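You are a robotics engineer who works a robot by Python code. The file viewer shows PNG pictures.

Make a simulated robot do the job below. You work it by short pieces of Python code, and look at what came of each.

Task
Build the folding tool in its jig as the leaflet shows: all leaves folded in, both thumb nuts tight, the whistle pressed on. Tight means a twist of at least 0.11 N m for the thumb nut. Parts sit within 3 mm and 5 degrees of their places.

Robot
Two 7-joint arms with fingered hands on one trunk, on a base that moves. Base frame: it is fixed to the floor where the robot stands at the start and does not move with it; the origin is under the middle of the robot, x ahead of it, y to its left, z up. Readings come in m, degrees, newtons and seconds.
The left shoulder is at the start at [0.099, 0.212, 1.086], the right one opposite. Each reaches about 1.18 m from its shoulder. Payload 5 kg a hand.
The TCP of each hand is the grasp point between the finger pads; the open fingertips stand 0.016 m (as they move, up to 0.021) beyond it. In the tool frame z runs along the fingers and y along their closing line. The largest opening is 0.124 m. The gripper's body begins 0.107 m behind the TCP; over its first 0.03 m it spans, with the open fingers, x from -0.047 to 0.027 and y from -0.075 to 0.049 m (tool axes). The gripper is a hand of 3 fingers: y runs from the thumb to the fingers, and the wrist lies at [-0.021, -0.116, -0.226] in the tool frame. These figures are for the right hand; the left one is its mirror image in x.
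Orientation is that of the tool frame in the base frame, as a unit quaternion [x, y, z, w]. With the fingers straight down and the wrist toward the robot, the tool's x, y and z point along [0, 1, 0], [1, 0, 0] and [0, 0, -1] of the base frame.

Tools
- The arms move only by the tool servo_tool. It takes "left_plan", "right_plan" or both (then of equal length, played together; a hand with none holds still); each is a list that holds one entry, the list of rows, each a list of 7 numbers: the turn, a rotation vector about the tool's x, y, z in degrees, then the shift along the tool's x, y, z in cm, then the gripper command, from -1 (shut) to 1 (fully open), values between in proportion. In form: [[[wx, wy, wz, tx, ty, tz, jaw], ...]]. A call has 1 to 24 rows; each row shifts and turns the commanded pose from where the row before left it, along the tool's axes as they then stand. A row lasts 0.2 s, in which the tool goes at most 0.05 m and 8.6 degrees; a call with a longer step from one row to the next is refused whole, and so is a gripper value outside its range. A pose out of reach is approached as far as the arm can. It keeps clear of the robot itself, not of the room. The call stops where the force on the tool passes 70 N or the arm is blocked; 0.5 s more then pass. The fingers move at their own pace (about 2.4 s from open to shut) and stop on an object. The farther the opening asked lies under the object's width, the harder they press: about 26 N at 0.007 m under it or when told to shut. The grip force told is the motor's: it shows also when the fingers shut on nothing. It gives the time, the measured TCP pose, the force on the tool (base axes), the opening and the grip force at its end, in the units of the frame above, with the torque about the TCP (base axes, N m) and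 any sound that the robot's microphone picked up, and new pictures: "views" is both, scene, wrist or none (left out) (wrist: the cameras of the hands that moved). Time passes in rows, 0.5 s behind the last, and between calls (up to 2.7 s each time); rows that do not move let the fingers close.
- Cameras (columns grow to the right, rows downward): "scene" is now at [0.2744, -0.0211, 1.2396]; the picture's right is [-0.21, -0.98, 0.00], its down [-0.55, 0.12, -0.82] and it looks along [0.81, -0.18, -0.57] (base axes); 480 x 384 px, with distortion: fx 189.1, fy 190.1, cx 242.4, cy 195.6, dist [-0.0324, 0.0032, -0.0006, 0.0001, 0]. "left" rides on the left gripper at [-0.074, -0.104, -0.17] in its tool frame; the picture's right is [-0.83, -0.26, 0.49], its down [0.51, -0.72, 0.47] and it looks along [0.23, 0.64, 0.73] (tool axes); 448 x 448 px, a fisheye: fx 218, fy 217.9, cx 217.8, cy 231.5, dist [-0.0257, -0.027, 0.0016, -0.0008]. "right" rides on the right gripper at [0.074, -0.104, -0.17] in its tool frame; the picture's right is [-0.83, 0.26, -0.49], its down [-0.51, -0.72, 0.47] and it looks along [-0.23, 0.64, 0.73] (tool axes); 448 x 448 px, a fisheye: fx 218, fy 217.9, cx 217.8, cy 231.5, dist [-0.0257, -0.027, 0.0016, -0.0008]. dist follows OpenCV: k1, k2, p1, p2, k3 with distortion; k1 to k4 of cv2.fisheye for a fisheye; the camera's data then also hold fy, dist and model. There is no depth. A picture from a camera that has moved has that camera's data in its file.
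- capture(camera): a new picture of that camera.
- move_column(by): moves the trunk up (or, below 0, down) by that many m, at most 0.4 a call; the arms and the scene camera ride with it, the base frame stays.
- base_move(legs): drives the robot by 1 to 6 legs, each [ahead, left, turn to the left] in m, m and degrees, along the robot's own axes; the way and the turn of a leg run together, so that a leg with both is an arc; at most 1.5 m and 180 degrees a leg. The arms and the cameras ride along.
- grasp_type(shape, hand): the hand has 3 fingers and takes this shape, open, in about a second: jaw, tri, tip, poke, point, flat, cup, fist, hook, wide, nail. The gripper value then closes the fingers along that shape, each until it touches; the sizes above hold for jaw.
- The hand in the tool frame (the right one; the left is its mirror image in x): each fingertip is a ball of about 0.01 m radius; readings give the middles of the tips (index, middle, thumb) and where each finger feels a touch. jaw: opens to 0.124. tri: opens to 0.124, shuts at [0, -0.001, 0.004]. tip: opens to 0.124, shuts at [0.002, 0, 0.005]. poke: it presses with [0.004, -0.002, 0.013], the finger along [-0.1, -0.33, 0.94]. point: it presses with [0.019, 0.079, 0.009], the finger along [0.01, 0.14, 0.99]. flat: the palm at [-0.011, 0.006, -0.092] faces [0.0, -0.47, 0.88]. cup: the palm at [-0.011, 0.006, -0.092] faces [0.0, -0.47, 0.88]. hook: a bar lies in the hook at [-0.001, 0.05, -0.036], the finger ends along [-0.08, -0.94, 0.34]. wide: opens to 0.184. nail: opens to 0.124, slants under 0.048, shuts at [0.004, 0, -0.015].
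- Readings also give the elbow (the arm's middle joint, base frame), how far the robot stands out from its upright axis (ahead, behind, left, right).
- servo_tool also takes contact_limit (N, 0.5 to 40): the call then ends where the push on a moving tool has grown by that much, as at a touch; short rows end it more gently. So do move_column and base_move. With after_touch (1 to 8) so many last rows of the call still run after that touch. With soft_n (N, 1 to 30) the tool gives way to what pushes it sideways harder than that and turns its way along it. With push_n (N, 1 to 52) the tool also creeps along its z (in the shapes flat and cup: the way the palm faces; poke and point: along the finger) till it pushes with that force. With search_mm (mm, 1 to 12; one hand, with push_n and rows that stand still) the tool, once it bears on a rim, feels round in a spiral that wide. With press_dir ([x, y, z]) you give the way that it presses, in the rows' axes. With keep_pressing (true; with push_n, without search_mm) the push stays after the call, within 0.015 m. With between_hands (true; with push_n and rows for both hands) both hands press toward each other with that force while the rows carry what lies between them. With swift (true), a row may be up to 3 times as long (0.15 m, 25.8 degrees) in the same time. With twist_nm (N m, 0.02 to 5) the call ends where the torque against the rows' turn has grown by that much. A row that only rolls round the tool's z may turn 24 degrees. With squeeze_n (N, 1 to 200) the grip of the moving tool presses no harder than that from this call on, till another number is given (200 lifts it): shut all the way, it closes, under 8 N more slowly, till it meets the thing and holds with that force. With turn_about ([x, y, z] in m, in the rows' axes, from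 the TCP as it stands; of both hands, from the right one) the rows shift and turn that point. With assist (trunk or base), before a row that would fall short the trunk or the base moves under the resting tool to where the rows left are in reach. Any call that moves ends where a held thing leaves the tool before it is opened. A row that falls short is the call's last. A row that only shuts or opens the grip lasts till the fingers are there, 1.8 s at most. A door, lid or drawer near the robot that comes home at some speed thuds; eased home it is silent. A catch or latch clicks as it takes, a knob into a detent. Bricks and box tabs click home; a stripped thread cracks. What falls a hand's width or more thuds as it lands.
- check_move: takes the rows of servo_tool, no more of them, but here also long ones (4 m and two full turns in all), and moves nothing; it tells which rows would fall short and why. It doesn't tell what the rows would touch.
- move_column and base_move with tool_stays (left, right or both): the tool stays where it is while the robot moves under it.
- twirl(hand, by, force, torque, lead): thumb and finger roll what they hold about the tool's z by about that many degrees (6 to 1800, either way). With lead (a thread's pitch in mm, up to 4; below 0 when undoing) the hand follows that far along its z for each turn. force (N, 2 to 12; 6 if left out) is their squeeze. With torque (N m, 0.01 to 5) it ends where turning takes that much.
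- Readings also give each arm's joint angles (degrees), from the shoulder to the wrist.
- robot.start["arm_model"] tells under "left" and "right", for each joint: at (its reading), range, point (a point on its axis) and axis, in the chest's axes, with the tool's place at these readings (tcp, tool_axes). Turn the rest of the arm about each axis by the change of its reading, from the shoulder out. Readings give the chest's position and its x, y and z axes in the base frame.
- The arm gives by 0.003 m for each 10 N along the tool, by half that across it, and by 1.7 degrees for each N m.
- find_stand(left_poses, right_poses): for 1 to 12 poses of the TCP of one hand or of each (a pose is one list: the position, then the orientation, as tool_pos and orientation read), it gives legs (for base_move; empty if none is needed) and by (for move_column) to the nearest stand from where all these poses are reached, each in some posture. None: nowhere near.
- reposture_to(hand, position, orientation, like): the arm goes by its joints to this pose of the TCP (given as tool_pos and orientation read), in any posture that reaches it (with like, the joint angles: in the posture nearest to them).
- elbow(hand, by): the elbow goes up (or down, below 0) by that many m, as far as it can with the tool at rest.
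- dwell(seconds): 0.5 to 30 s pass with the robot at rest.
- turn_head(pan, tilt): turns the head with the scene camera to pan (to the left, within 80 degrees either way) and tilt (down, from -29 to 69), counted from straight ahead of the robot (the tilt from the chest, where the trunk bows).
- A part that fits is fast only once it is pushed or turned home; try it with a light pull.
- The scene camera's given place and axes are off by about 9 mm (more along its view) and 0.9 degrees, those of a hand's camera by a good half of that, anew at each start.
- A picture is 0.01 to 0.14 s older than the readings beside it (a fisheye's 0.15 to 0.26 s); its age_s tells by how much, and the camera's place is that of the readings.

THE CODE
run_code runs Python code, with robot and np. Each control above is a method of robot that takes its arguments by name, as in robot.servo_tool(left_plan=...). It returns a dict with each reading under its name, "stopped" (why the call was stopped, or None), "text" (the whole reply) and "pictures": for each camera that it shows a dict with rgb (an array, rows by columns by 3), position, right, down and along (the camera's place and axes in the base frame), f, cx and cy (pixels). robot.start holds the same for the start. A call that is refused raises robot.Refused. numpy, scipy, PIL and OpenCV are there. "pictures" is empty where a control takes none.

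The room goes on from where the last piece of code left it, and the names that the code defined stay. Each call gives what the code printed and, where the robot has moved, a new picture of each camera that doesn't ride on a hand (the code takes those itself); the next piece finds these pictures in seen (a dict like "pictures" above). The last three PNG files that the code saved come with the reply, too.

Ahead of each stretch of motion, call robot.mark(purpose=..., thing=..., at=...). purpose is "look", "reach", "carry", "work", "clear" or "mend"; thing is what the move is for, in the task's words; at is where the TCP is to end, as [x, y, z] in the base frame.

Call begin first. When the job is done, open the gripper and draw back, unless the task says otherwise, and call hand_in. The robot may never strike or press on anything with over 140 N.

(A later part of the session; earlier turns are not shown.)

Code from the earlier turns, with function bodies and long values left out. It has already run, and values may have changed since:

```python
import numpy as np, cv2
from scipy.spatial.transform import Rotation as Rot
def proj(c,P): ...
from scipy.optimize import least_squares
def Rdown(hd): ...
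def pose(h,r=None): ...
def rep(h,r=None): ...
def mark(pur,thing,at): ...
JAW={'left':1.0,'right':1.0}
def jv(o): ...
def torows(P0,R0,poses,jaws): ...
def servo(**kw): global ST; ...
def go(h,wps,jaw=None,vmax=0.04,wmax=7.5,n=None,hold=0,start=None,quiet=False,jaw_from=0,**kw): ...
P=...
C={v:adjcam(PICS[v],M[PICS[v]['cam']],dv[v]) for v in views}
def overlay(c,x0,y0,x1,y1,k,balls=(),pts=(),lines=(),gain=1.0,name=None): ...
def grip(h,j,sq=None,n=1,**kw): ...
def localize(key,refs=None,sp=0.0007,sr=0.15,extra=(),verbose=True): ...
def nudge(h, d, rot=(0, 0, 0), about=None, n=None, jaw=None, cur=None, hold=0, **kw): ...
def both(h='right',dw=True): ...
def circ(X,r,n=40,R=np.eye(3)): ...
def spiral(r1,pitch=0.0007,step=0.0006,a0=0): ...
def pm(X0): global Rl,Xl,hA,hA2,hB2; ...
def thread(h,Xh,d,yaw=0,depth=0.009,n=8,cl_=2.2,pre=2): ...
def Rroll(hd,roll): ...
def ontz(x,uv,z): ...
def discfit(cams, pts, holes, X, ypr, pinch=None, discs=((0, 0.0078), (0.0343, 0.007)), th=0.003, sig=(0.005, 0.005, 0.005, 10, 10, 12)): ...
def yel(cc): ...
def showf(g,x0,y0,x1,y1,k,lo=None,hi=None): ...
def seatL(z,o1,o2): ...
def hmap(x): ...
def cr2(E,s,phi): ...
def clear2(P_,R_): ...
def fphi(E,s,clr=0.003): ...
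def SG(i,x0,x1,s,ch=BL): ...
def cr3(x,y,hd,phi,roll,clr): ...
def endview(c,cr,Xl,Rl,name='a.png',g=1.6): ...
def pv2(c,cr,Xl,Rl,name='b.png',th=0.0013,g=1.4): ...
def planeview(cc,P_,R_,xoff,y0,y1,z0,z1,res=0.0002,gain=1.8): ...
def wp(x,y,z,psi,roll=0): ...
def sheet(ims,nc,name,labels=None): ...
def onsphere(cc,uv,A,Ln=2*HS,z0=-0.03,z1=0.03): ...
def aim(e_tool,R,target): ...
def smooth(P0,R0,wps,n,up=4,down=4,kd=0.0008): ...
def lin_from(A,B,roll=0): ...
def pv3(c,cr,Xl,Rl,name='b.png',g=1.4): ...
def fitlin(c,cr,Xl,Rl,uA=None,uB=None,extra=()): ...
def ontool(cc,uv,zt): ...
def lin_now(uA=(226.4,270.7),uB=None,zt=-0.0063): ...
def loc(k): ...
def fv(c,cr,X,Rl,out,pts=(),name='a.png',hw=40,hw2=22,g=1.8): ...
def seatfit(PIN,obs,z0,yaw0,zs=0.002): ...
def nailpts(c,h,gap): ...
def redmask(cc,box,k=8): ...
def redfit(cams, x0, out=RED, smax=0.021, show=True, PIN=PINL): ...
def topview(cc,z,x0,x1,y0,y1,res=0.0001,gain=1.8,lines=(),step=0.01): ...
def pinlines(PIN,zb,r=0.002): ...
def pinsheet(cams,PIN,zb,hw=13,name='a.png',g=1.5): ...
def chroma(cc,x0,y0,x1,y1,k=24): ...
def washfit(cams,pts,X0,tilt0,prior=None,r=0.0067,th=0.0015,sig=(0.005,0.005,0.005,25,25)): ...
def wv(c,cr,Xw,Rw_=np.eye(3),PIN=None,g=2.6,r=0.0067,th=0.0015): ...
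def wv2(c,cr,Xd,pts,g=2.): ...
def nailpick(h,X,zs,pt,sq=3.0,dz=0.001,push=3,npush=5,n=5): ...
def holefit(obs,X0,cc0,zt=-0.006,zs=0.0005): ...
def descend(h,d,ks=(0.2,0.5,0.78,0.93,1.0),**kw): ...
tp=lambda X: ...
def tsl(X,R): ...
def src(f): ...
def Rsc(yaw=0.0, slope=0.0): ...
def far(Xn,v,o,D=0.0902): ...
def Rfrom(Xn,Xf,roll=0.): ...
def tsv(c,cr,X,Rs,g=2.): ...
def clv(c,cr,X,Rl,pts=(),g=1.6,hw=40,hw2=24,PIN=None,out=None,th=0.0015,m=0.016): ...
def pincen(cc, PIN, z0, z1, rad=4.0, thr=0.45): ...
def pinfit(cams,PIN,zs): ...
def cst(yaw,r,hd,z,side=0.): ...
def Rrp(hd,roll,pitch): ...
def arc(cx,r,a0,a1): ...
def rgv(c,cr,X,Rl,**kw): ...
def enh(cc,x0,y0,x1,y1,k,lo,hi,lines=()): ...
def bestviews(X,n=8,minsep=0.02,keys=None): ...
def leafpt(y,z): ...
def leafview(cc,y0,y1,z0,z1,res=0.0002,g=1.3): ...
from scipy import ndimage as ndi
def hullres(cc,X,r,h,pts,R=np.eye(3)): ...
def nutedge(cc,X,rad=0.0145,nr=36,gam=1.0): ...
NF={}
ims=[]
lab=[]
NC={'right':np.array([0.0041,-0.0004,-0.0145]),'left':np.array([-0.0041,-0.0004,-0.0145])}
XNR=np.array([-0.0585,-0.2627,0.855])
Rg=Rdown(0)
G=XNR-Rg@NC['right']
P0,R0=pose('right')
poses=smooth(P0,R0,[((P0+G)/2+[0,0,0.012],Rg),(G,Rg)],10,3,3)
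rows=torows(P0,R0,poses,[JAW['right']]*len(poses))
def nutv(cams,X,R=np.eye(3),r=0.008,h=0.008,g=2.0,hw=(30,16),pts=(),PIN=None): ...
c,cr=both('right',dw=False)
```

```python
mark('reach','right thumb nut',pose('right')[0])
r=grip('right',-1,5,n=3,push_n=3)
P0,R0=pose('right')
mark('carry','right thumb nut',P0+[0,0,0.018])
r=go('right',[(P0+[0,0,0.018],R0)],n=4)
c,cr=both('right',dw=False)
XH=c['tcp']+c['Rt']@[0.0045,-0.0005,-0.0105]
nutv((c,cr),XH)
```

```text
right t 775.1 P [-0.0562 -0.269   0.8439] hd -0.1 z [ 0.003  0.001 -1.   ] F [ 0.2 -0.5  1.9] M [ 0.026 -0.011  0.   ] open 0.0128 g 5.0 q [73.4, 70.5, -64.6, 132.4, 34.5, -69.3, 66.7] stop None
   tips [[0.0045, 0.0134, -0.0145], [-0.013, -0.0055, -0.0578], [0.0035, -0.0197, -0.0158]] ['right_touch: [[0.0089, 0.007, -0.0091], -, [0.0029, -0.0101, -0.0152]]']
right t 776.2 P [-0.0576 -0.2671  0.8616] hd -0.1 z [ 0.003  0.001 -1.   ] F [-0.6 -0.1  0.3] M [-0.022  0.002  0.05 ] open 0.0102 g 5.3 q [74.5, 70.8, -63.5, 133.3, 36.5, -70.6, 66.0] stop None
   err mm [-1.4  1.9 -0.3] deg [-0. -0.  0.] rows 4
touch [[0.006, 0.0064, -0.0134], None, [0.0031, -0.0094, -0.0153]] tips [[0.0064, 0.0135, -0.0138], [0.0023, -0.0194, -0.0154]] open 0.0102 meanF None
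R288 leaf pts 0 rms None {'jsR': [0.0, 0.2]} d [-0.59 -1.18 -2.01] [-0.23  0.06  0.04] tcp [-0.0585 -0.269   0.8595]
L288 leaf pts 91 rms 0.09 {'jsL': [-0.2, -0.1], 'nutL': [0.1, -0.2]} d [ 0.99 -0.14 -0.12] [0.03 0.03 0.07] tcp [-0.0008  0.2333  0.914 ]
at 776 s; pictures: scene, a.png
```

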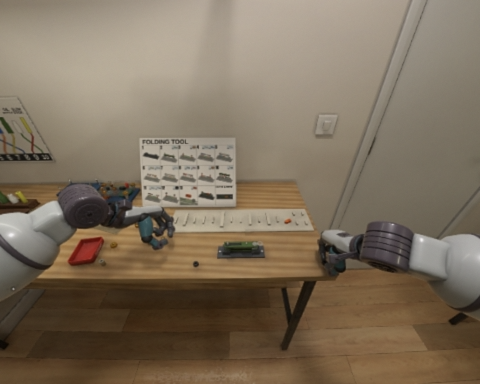

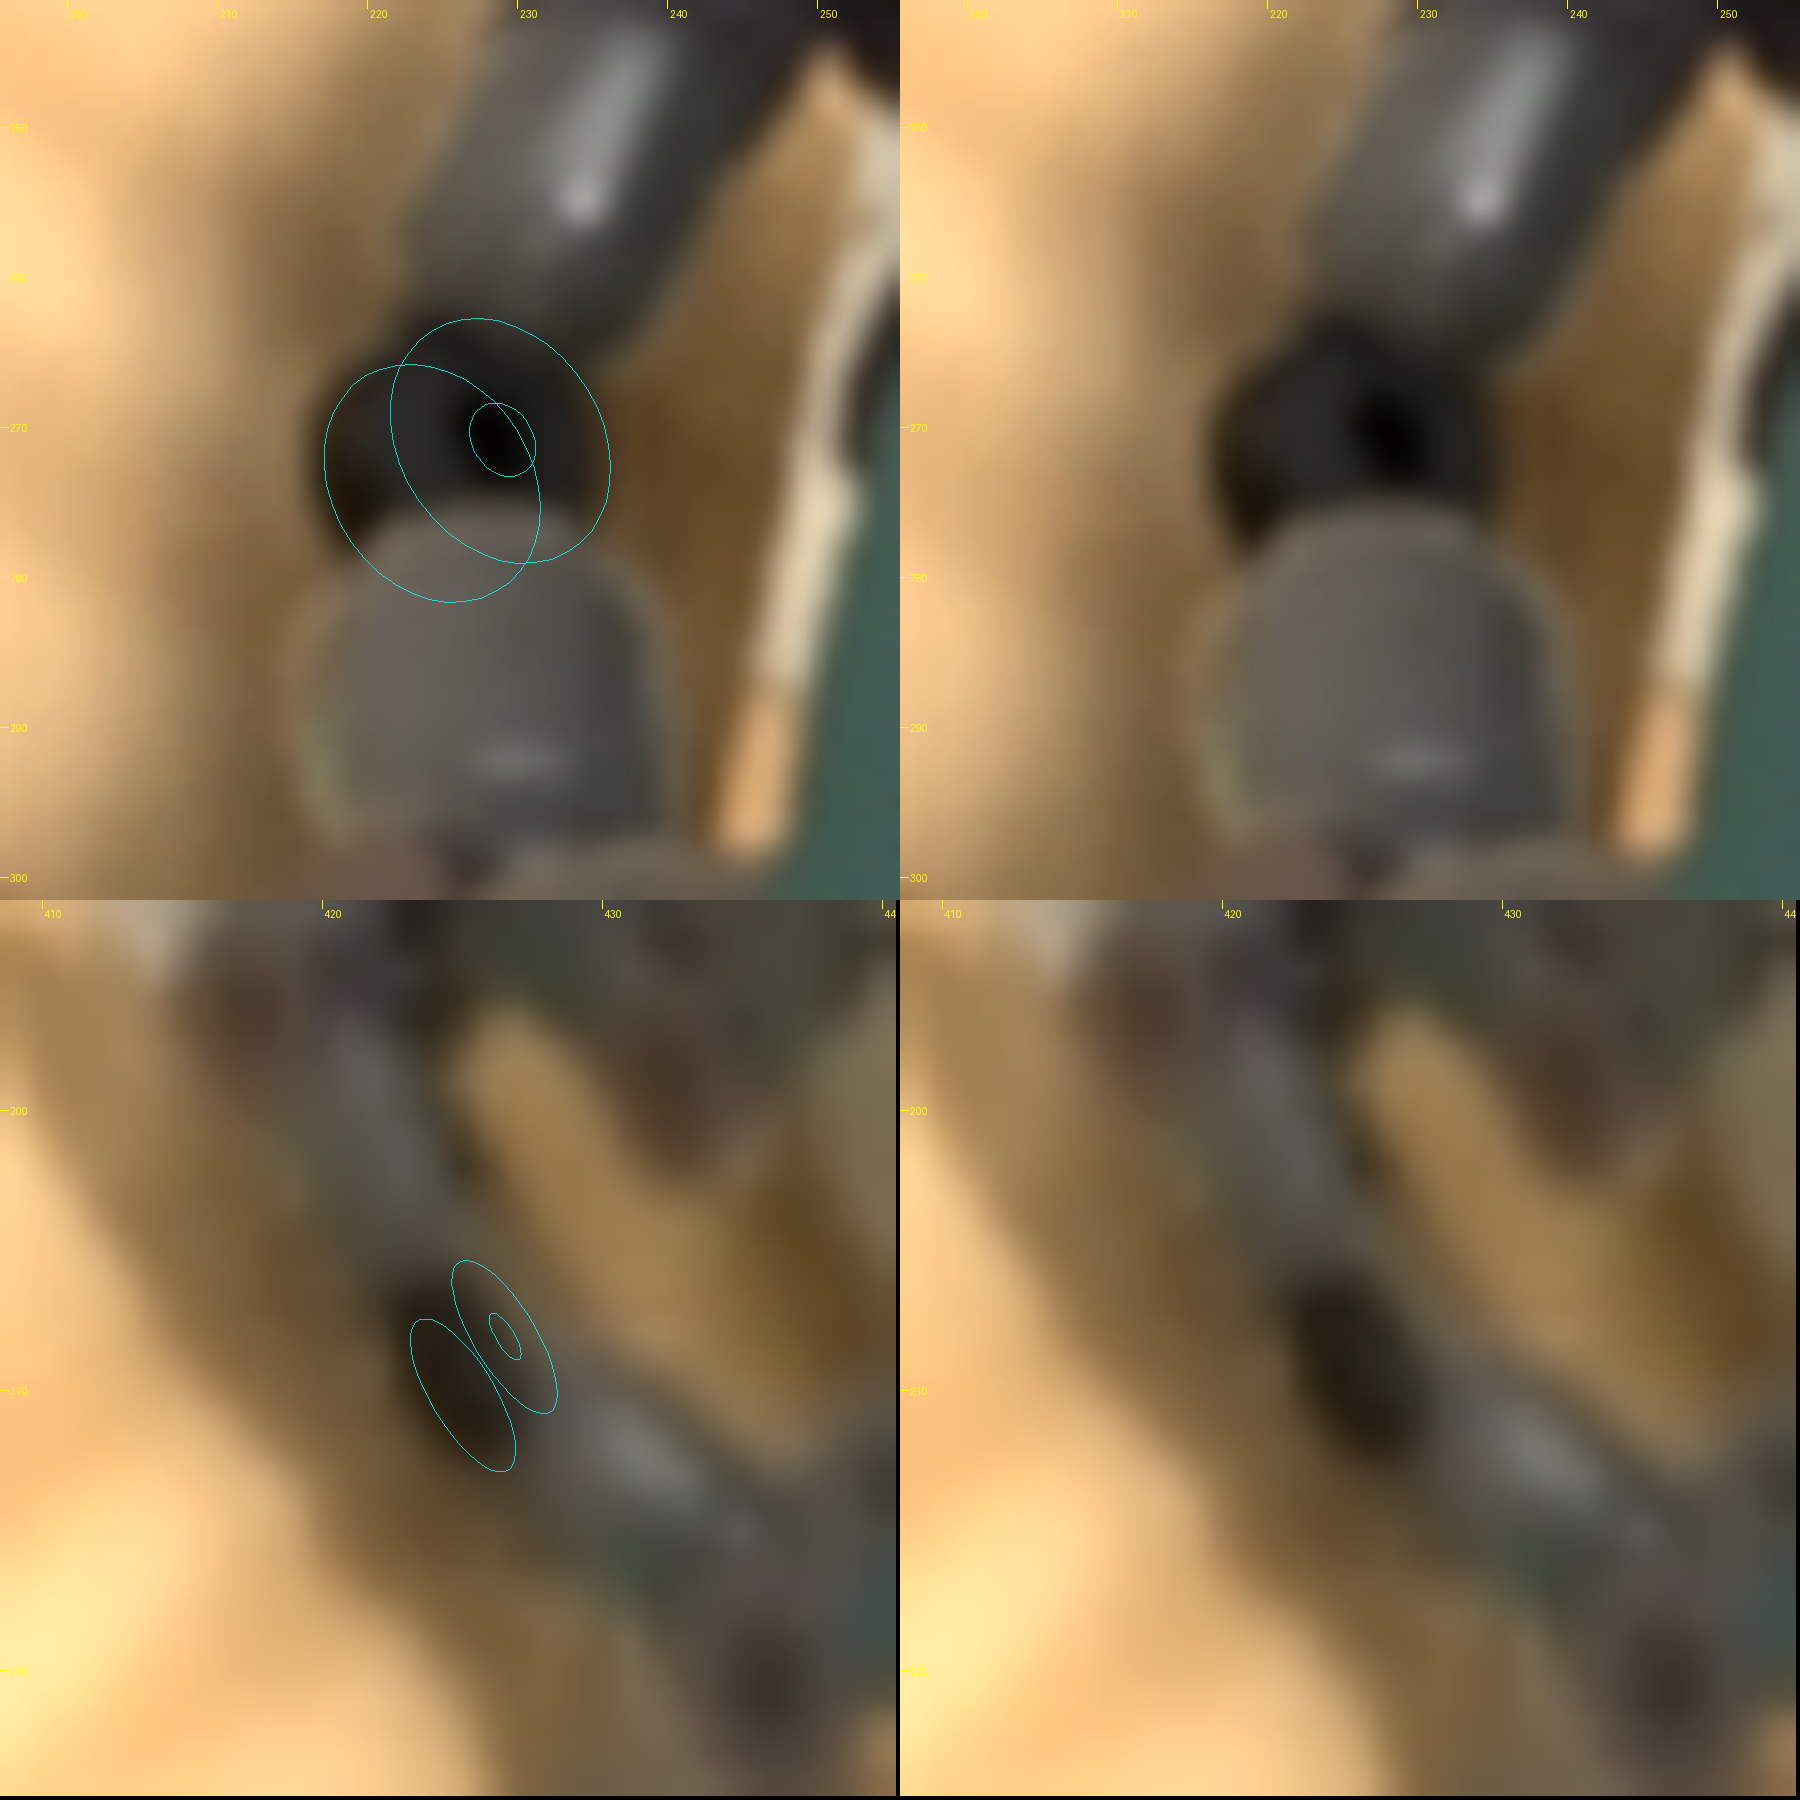

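```python
PR2=np.array([0.0043,-0.044,0.9025])
NH=np.array([0.0048,-0.0015,-0.0105])
Rg=Rdown(0);G=PR2-Rg@NH;G[2]=0.9055
P0,R0=pose('right')
poses=smooth(P0,R0,[(np.array([-0.045,-0.215,0.895]),Rg),(np.array([-0.012,-0.105,0.915]),Rg),(G,Rg)],13,3,4)
rows=torows(P0,R0,poses,[-1]*len(poses))
mark('carry','right thumb nut',G)
r=servo(right_plan=[rows]);rep('right')
c,cr=both('right')
XH=c['tcp']+c['Rt']@NH
nutv((c,cr),XH,h=0.01,PIN=PR2)
```

```text
right t 779.1 P [ 0.0054 -0.0483  0.9065] hd -0.0 z [-0.003 -0.001 -1.   ] F [-0.2  0.1 -0.1] M [ 0.004 -0.009 -0.01 ] open 0.0106 g 5.1 q [86.0, 38.7, -67.2, 124.4, 34.3, -94.7, 71.9] stop None
touch [[0.0059, 0.0059, -0.0151], None, [0.0041, -0.0101, -0.0147]] tips [[0.0064, 0.0135, -0.0138], [0.0032, -0.0192, -0.0176]] open 0.0106 meanF [-0.1 -0.  -0.3]
R289 leaf pts 64 rms 0.11 {'jsL': [-0.0, -0.3], 'nutL': [0.0, -0.0]} d [ 0.6  -0.12 -0.12] [ 0.05  0.12 -0.03] tcp [ 0.0054 -0.0492  0.9066]
L289 leaf pts 92 rms 0.09 {'jsL': [-0.2, -0.1], 'nutL': [0.1, -0.1]} d [ 0.97 -0.32 -0.05] [0.04 0.03 0.06] tcp [-0.0008  0.2331  0.914 ]
at 780 s; pictures: scene, a.png
```

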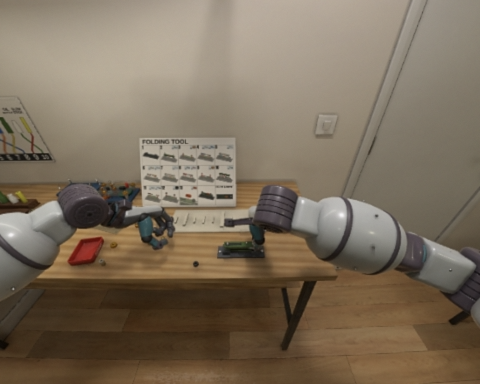

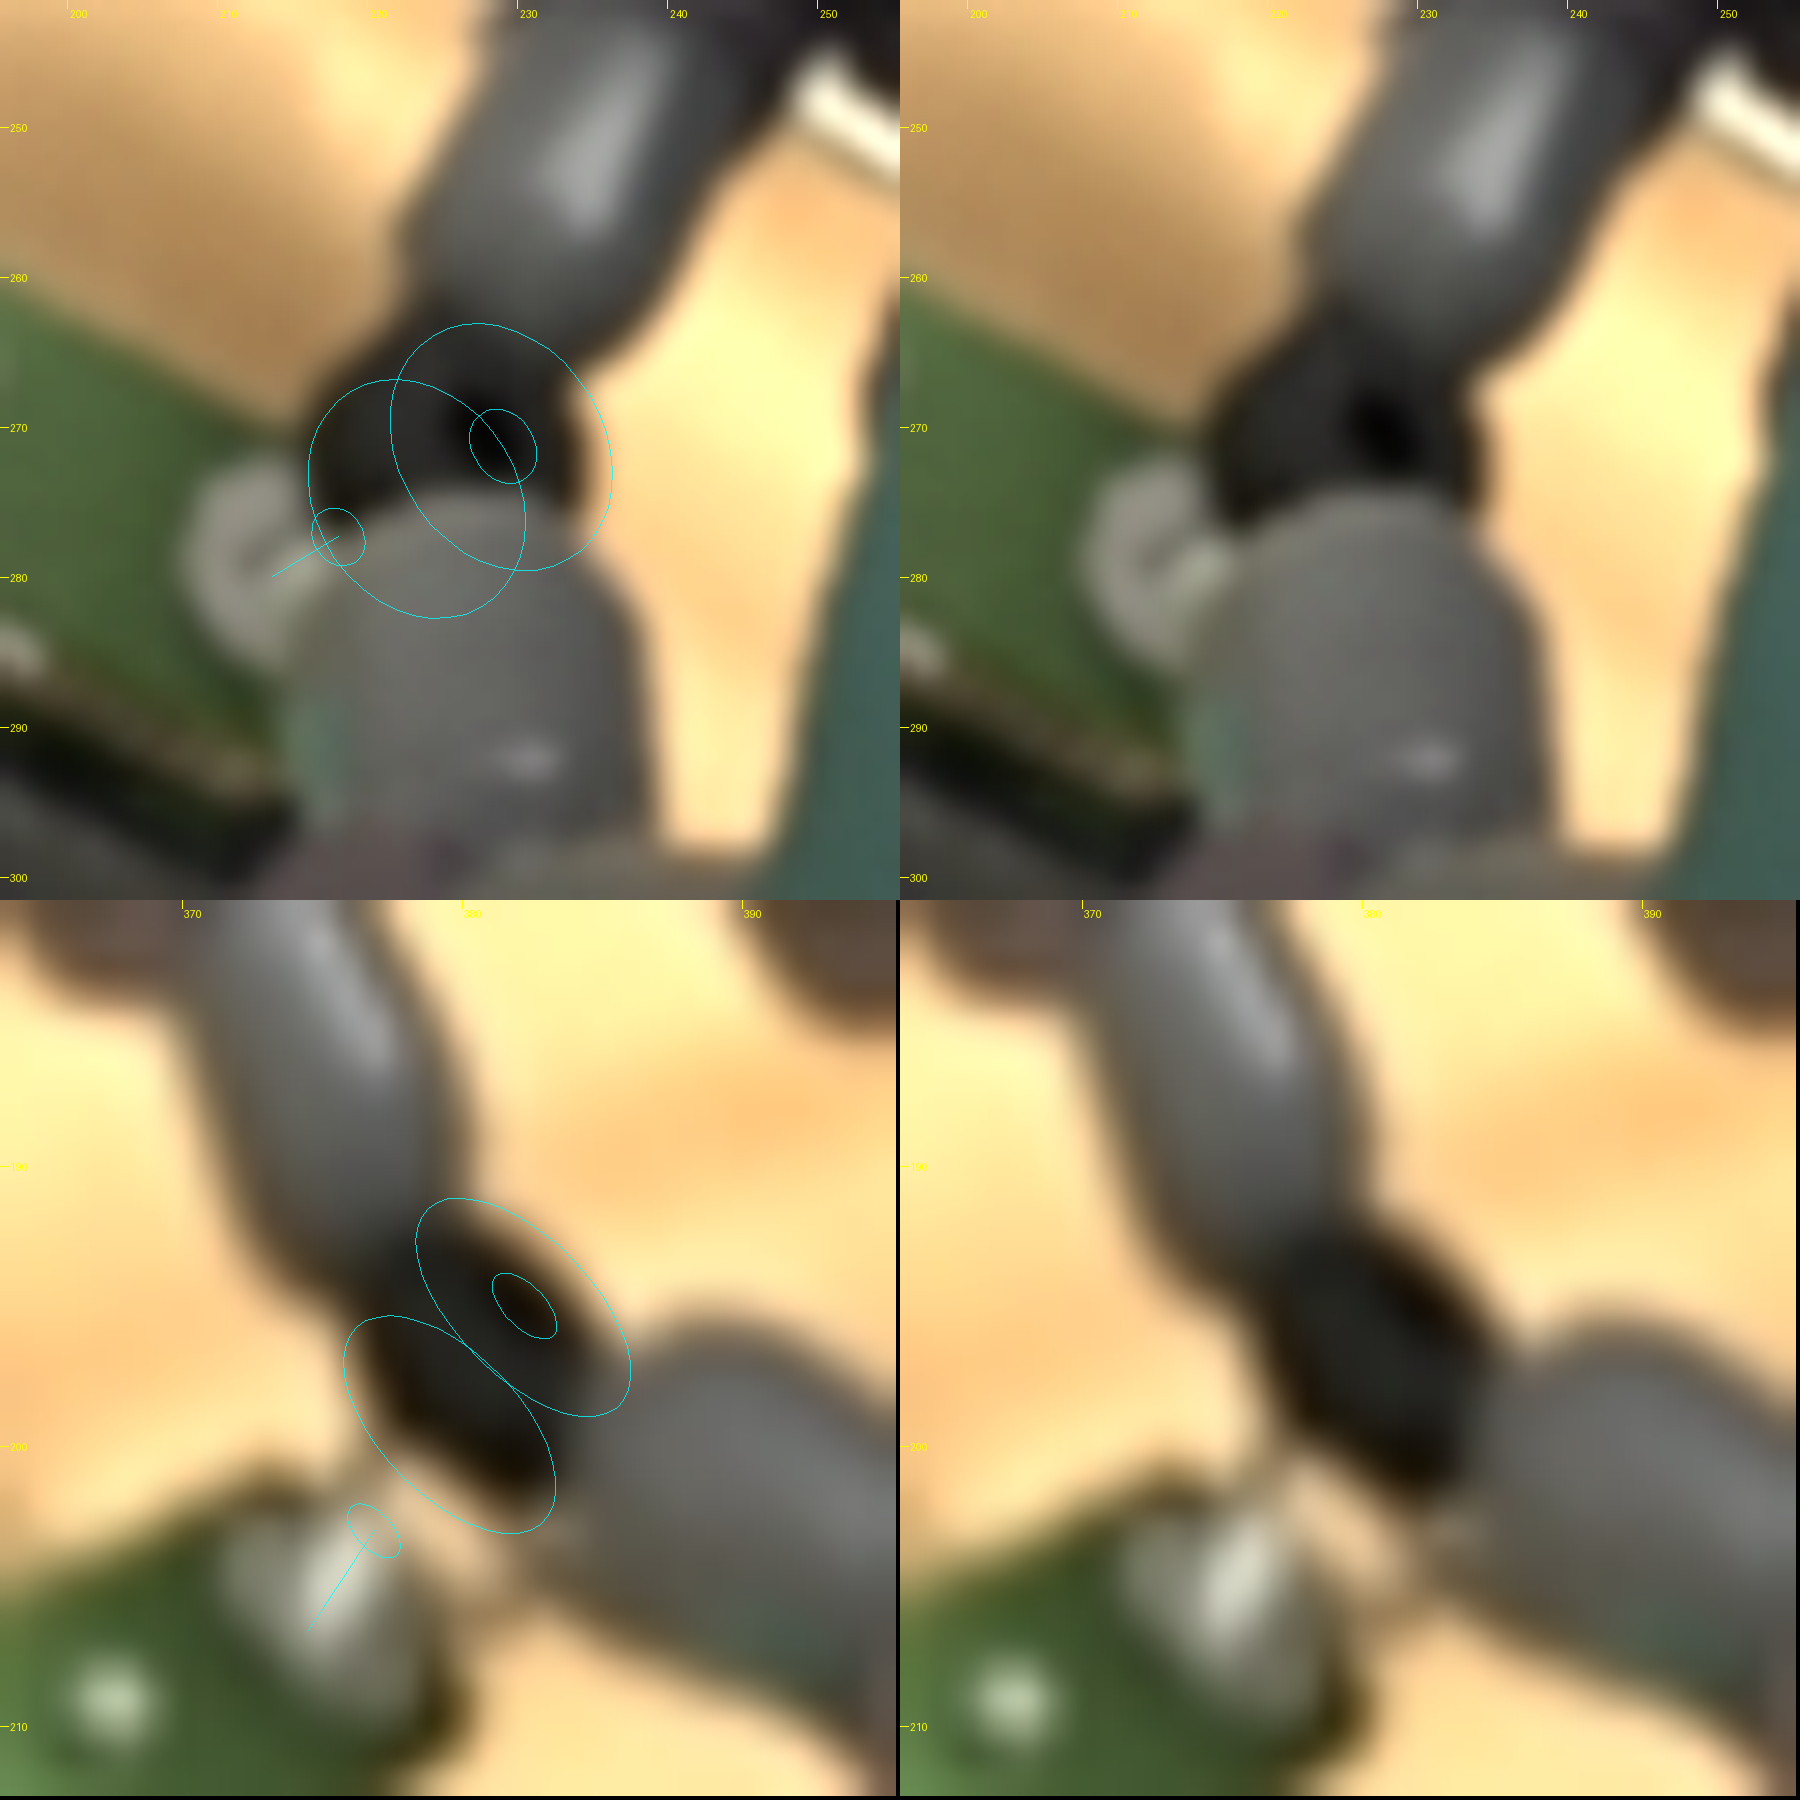

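```python
def edgepts(cc,u,angs,r0,r1,ch=0,sign=1):
    im=cc['rgb'].astype(float)[...,ch];o=[]
    for a in np.radians(angs):
        t=np.linspace(r0,r1,100);q=u+np.outer(t,[np.cos(a),np.sin(a)]);v=ndi.map_coordinates(im,[q[:,1],q[:,0]],order=3);i=np.argmax(sign*np.gradient(v));o.append(q[i])
    return np.array(o)
# calibrate the apparent size on the left nut, seen by the same left camera / right camera
for cc in (cr,c):
    e=edgepts(cc,proj(cc,NF['nutL'][:3]),np.arange(0,360,15),3,11)
    f=lambda x:hullres(cc,np.r_[x[:2],0.856],x[2],x[3],e)
    r_=least_squares(f,[-0.044,0.1464,0.008,0.008],x_scale=1e-3,loss='soft_l1',f_scale=0.3);print((r_.x*1000).round(2),np.sqrt(np.mean(r_.fun**2)).round(2))
eL=np.r_[edgepts(cr,np.array([380.5,197.]),[-85,-70,-55,-40,-25,-15],2,7),edgepts(cr,np.array([380.5,197.]),[90,100,115,130,145,160,170],2,6.5)]
eR=np.r_[edgepts(c,np.array([225.,271.]),[-20,-10,0,10,20],6,13),edgepts(c,np.array([225.,271.]),[155,165,175,185,195,205,215,225,235],5,12)]
print(eL.round(1).tolist());print(eR.round(1).tolist())
def nutpose(cams,E,X0,h=None,holes=(),r=0.008,tilt0=(0,0),pri=None):
    def f(x):
        R=Rot.from_rotvec(np.radians([x[3],x[4],0])).as_matrix();hh=h or x[5]
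        o=[hullres(cc,x[:3],r,hh,e,R)/0.25 for cc,e in zip(cams,E) if len(e)]
        for i,uv,sg in holes: o.append((proj(cams[i],x[:3]+R@[0,0,hh/2])-uv)/sg)
        o.append([(x[5]-0.008)/0.003,(x[3]-tilt0[0])/30,(x[4]-tilt0[1])/10])
        if pri is not None: o.append(pri(x[:3],R))
        return np.concatenate(o)
    r_=least_squares(f,np.r_[X0,tilt0,0.008],x_scale=[1e-3]*3+[3,3,1e-3],loss='soft_l1');k=np.array([1e3]*3+[1,1,1e3]);sd=np.sqrt(np.diag(np.linalg.inv(r_.jac.T@r_.jac)))
    x=r_.x;R=Rot.from_rotvec(np.radians([x[3],x[4],0])).as_matrix()
    print('nut',(x*k).round(1),'sd',(sd*k).round(1),'rms',np.sqrt(np.mean(r_.fun**2)).round(2),'tool',((x[:3]-cams[0]['tcp'])@cams[0]['Rt']*1000).round(1));return x[:3],R,h or x[5]
for h_ in (0.007,0.008,0.01,None):
    Xn,Rn,hn=nutpose((c,cr),(eR,eL),XH,h=h_,holes=[(0,np.array([227.7,270.2]),0.4)],tilt0=(15,0))
nutv((c,cr),Xn,Rn,h=hn,g=3.5,hw=(18,10),PIN=PR2)
```

```text
[-44.57 147.6    8.49   0.  ] 1.14
[-43.46 147.51   8.68   5.97] 0.1
[[380.9, 192.0], [382.1, 192.7], [383.0, 193.5], [383.9, 194.2], [384.6, 195.1], [384.9, 195.8], [380.5, 201.9], [379.7, 201.4], [378.8, 200.7], [378.0, 199.9], [377.2, 199.3], [376.5, 198.5], [376.2, 197.7]]
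[[233.8, 267.8], [234.3, 269.4], [234.7, 271.0], [234.8, 272.7], [234.8, 274.6], [216.0, 275.2], [215.6, 273.5], [215.7, 271.8], [215.9, 270.2], [216.2, 268.6], [216.8, 267.2], [218.0, 266.1], [219.3, 265.3], [220.3, 264.3]]
nut [  4.1 -42.5 918.4   0.    0.    8. ] sd [0.3 0.2 0.3 1.7 2.9 3. ] rms 0.85 tool [  6.7  -1.4 -11.9]
nut [  4.  -42.6 918.3   5.1   2.2   8. ] sd [0.3 0.2 0.3 1.4 2.5 3. ] rms 0.6 tool [  6.6  -1.5 -11.8]
nut [  3.7 -42.9 918.2  16.1   6.5   8. ] sd [0.3 0.2 0.3 1.2 2.2 3. ] rms 1.11 tool [  6.3  -1.8 -11.6]
nut [  4.  -42.7 918.3   5.6   2.4   8.1] sd [0.3 0.2 0.3 2.8 2.7 0.5] rms 0.59 tool [  6.6  -1.5 -11.8]
at 780 s; pictures: a.png
```

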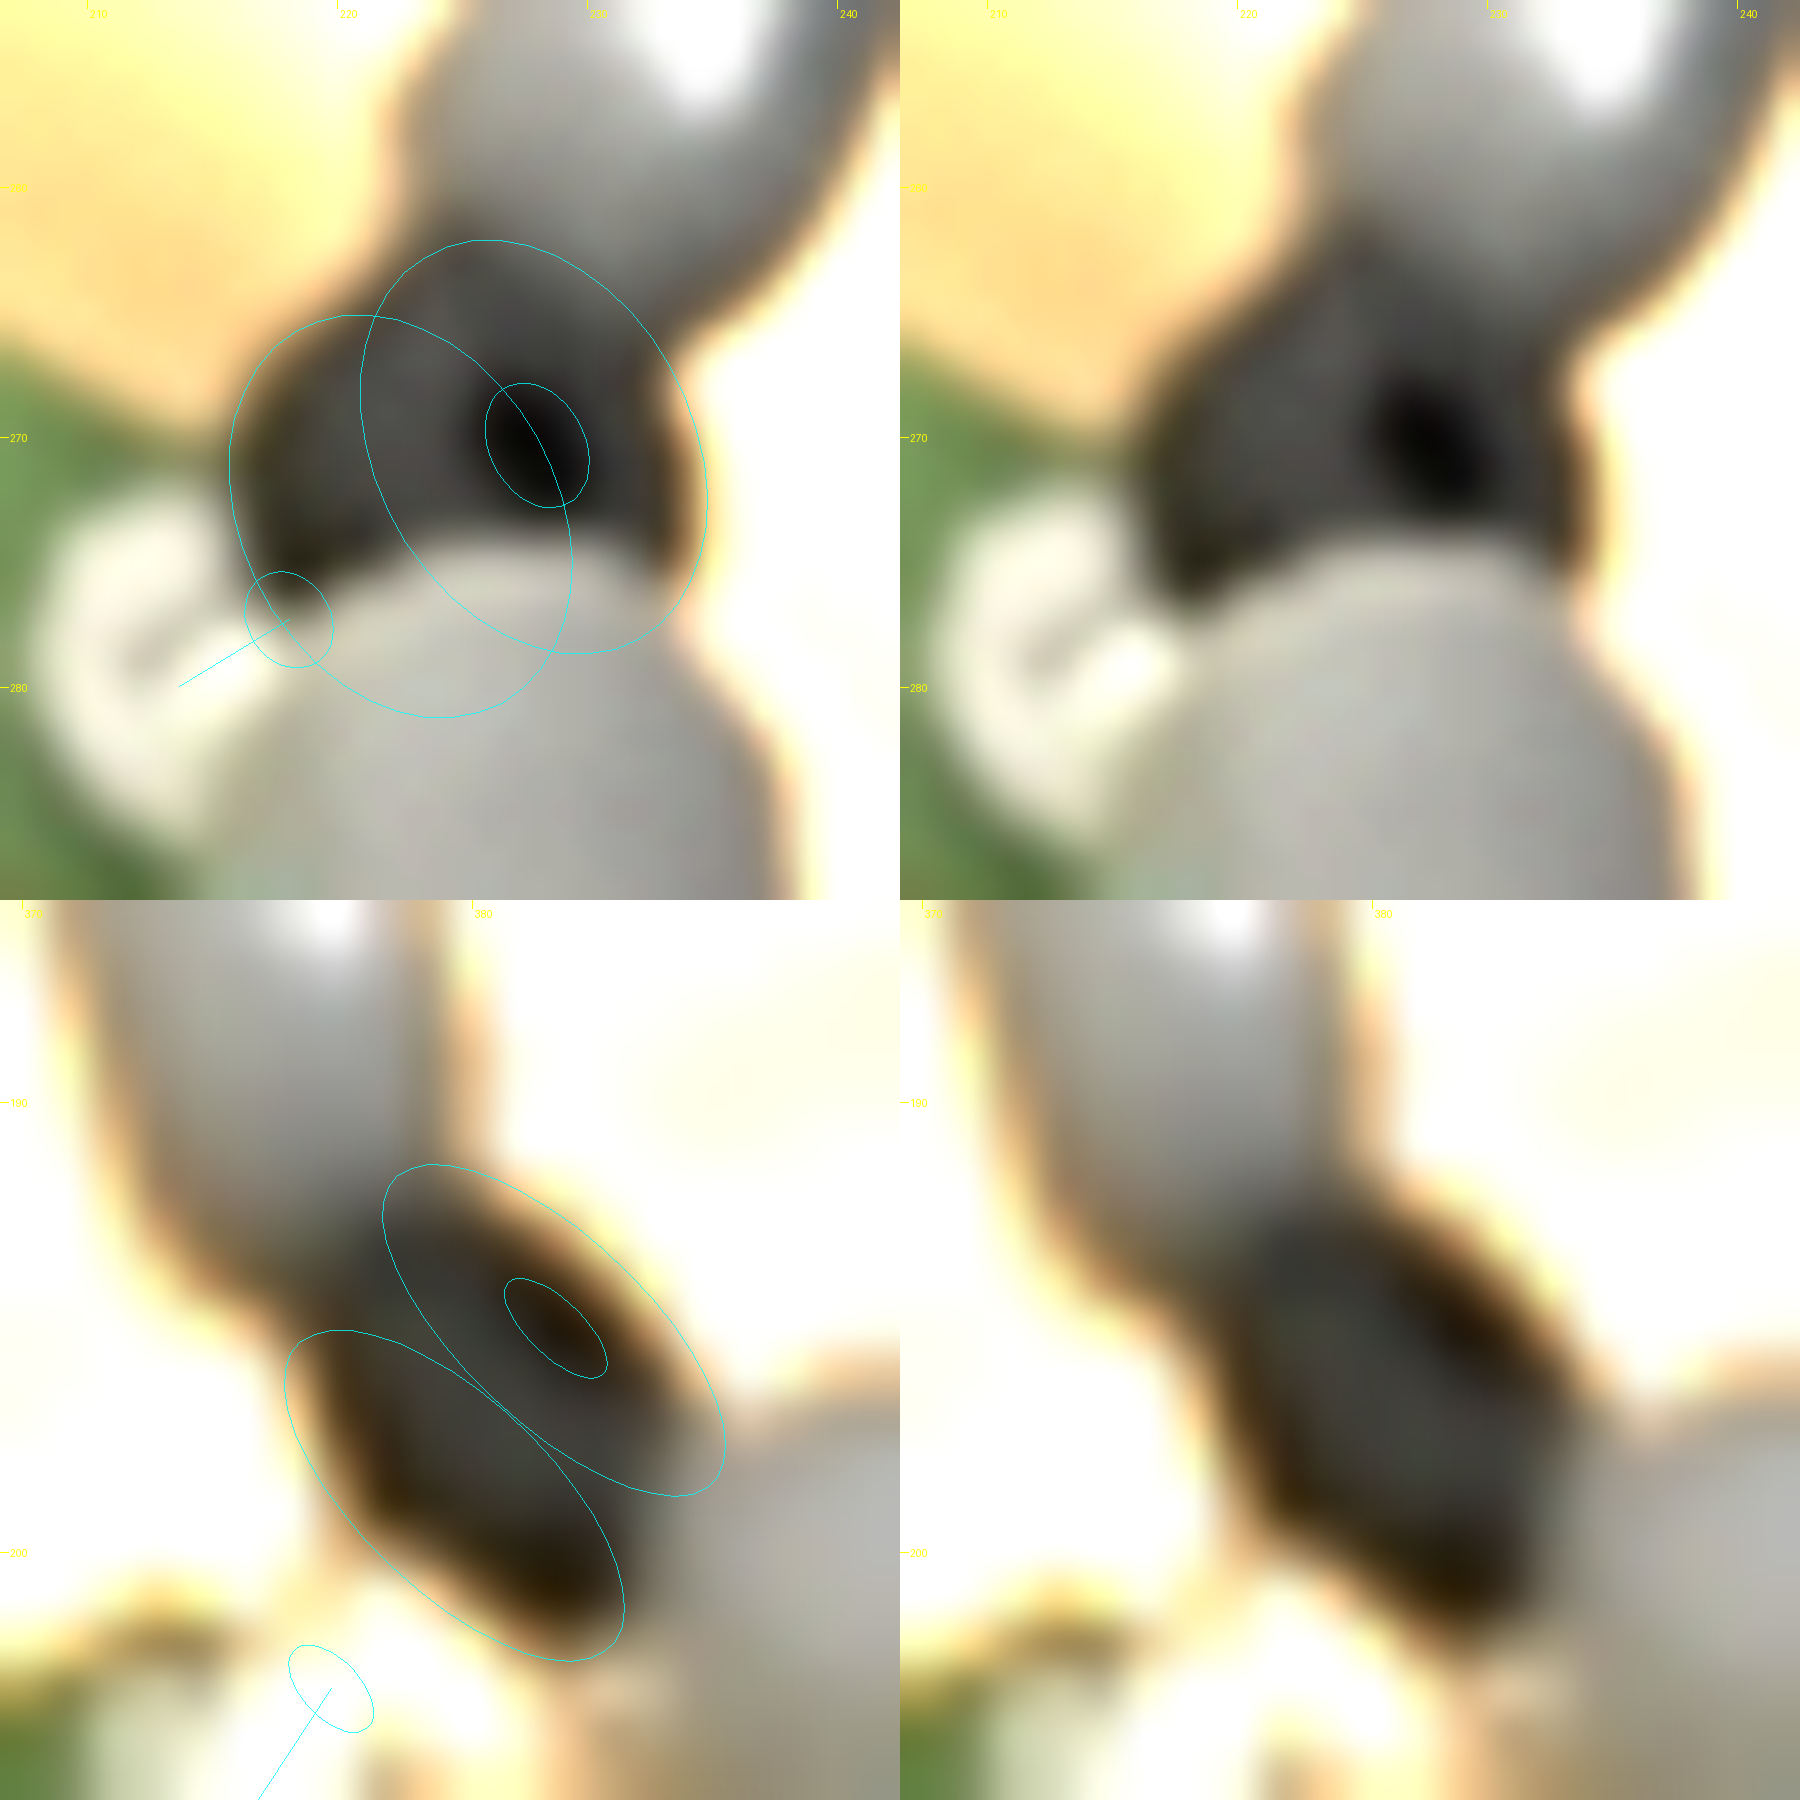

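```python
for r__,h_ in ((0.0083,0.0064),(0.0086,0.006),(0.0083,0.007)):
    Xn,Rn,hn=nutpose((c,cr),(eR,eL),XH,h=h_,r=r__,holes=[(0,np.array([227.7,270.2]),0.4)],tilt0=(5,0))
    print('  bottom',(Xn-Rn@[0,0,0.0059]).round(4))
print(pinfit((c,cr),PR2,[(0.8955,0.8985),(0.896,0.901)]))
c0,cr0=C['R285'],C['L285']
print(pinfit((localize('R285',verbose=False),localize('L285',verbose=False)),PR2,[(0.8965,0.9005),(0.896,0.901)]))
```

```text
nut [  4.  -42.7 918.3  -0.9   1.    8. ] sd [0.3 0.2 0.3 1.5 2.9 3. ] rms 0.69 tool [  6.5  -1.5 -11.7]
  bottom [ 0.0039 -0.0428  0.9124]
nut [  3.9 -42.9 918.2  -0.5   1.8   8. ] sd [0.3 0.2 0.3 1.4 2.9 3. ] rms 0.66 tool [  6.3  -1.7 -11.6]
  bottom [ 0.0037 -0.043   0.9123]
nut [  4.  -42.8 918.3   1.9   2.5   8. ] sd [0.3 0.2 0.3 1.4 2.7 3. ] rms 0.56 tool [  6.5  -1.6 -11.7]
  bottom [ 0.0037 -0.0426  0.9124]
[ 0.0045 -0.0436  0.9025]
[ 0.0037 -0.0417  0.9025]
at 780 s; pictures: none, as the robot has not moved
```

```python
mark('carry','right thumb nut',pose('right')[0]+[0.0007,-0.0003,-0.012])
r=descend('right',[0.0007,-0.0003,-0.0078],ks=(0.3,0.7,0.93,1.0),contact_limit=2.0)
c,cr=both('right')
NH=np.array([0.006,-0.0017,-0.0117])
XH=c['tcp']+c['Rt']@NH;print(XH)
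print(pinfit((c,cr),PR2,[(0.8948,0.8965),(0.8955,0.8995)]))
nutv((c,cr),XH,h=0.007,g=2.5,hw=(20,12),PIN=PR2)
```

```text
right t 780.8 P [ 0.0071 -0.0488  0.8983] hd -0.0 z [-0.004  0.001 -1.   ] F [-0.1  0.5  0.3] M [ 0.004 -0.009  0.01 ] open 0.0105 g 4.8 q [85.3, 38.8, -67.5, 124.0, 33.5, -93.9, 71.8] stop None
touch [[0.0058, 0.0057, -0.0144], None, [0.0033, -0.0096, -0.0148]] tips [[0.0056, 0.0129, -0.0153], [0.0033, -0.0194, -0.0161]] open 0.0105 meanF [-0.2  0.2 -0.1]
R290 leaf pts 60 rms 0.11 {'jsL': [-0.0, -0.3], 'nutL': [0.0, -0.0]} d [ 0.64  0.32 -0.08] [ 0.09  0.18 -0.05] tcp [ 0.0068 -0.0492  0.8984]
L290 leaf pts 92 rms 0.09 {'jsL': [-0.2, -0.1], 'nutL': [0.1, -0.2]} d [ 1.02 -0.18 -0.14] [0.03 0.04 0.07] tcp [-0.0007  0.2332  0.914 ]
[ 0.0052 -0.0433  0.9102]
[ 0.008  -0.0489  0.9025]
at 781 s; pictures: scene, a.png
```

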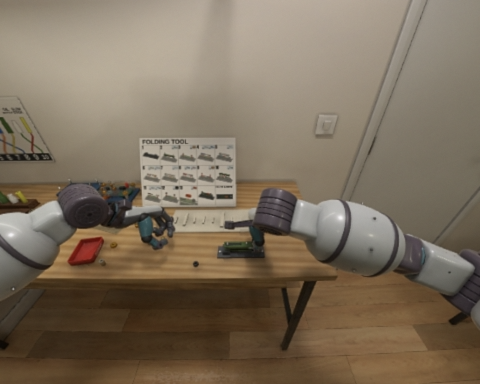

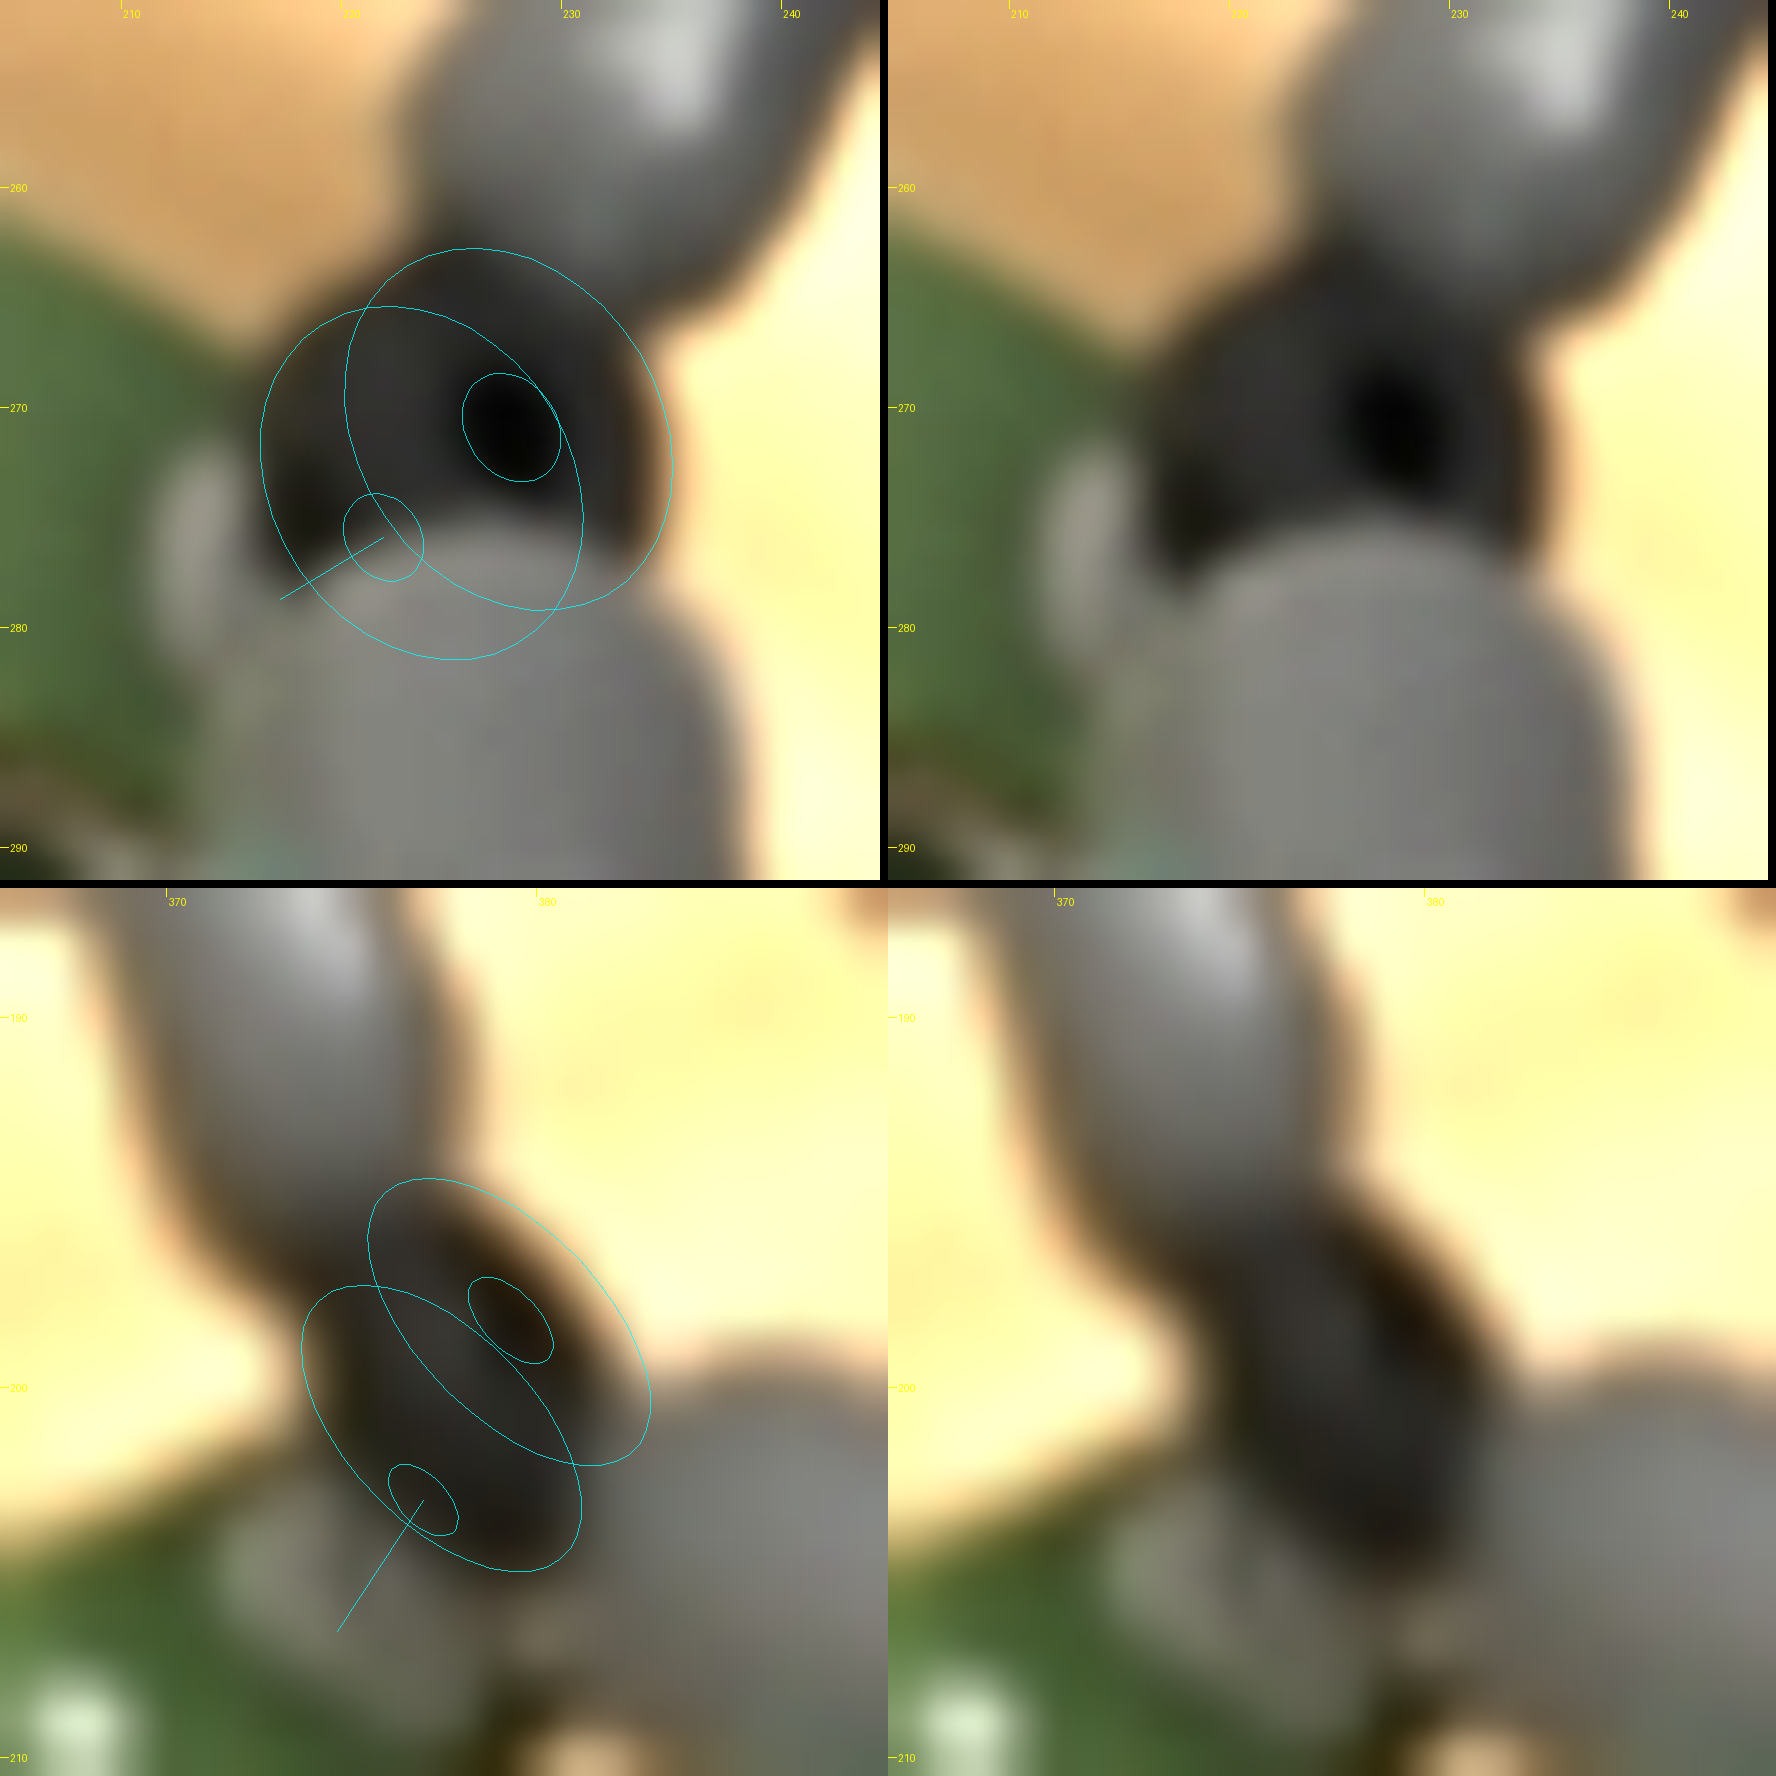

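```python
def darkcen(cc,u,rad=3.5):
    im=cc['rgb'].astype(float).mean(2);U,V=np.meshgrid(np.arange(int(u[0])-5,int(u[0])+7),np.arange(int(u[1])-5,int(u[1])+7));u=np.array(u,float)
    for _ in range(3):
        ok=np.hypot(U-u[0],V-u[1])<rad;B=im[V,U];W=np.clip(np.percentile(B[ok],65)-B,0,None)*ok;u=np.array([(W*U).sum(),(W*V).sum()])/W.sum()
    return u
for k in ('R287','R288','R289','R290'):
    cc=C[k];u=darkcen(cc,(227.7,270.5));e=edgepts(cc,u,[0,15,170,195],4,15);print(k,u.round(2),np.linalg.norm(e-u,axis=1).round(2))
eL=np.r_[edgepts(cr,np.array([377.8,199.5]),[-80,-65,-50,-35,-20,-10],2,7),edgepts(cr,np.array([377.8,199.5]),[165,180],2,6.5)]
eR=np.r_[edgepts(c,np.array([225.,271.]),[-15,-7,0,10,20,30],6,13),edgepts(c,np.array([225.,271.]),[155,165,175,185,205,215,225,235],5,12)]
Xn,Rn,hn=nutpose((c,cr),(eR,eL),XH,h=0.007,r=0.0083,holes=[(0,darkcen(c,(227.7,270.5)),0.3)],tilt0=(5,0));print('  bottom',(Xn-Rn@[0,0,0.0059]).round(4))
```

```text
R287 [228.24 271.38] [ 6.67  7.   12.22 11.33]
R288 [228.34 270.67] [ 6.89  7.67 12.33 11.78]
R289 [227.86 270.37] [ 6.78  7.11 12.44 11.56]
R290 [227.67 270.93] [ 7.    7.33 11.78 11.33]
nut [  5.8 -43.2 909.4   4.4  -4.6   8. ] sd [0.3 0.2 0.3 1.8 3.  3. ] rms 0.61 tool [  6.   -1.1 -10.9]
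  bottom [ 0.0063 -0.0428  0.9035]
at 781 s; pictures: none, as the robot has not moved
```

```python
r=nudge('right',[-0.0011,-0.0003,-0.0003],n=1)
c,cr=both('right');print(c['tcp']+c['Rt']@NH)
```

```text
right t 781.9 P [ 0.0055 -0.051   0.8979] hd -0.0 z [-0.002  0.001 -1.   ] F [0.4 0.6 0.1] M [ 0.026  0.043 -0.01 ] open 0.0105 g 4.7 q [85.3, 39.0, -67.5, 124.2, 33.5, -94.0, 71.8] stop None
touch [[0.0064, 0.0058, -0.0136], None, [0.0031, -0.01, -0.0139]] tips [[0.0056, 0.0129, -0.0153], [0.0033, -0.0194, -0.0161]] open 0.0105 meanF [ 0.6 -0.   0.2]
R291 leaf pts 61 rms 0.11 {'jsL': [0.1, -0.3], 'nutL': [-0.0, -0.0]} d [1.22 0.29 0.39] [0.06 0.13 0.01] tcp [ 0.0059 -0.0499  0.8982]
L291 leaf pts 92 rms 0.09 {'jsL': [-0.2, -0.1], 'nutL': [0.0, -0.2]} d [ 1.03 -0.22 -0.18] [0.03 0.04 0.07] tcp [-0.0007  0.2332  0.9139]
[ 0.0043 -0.0439  0.9099]
at 782 s; pictures: scene
```

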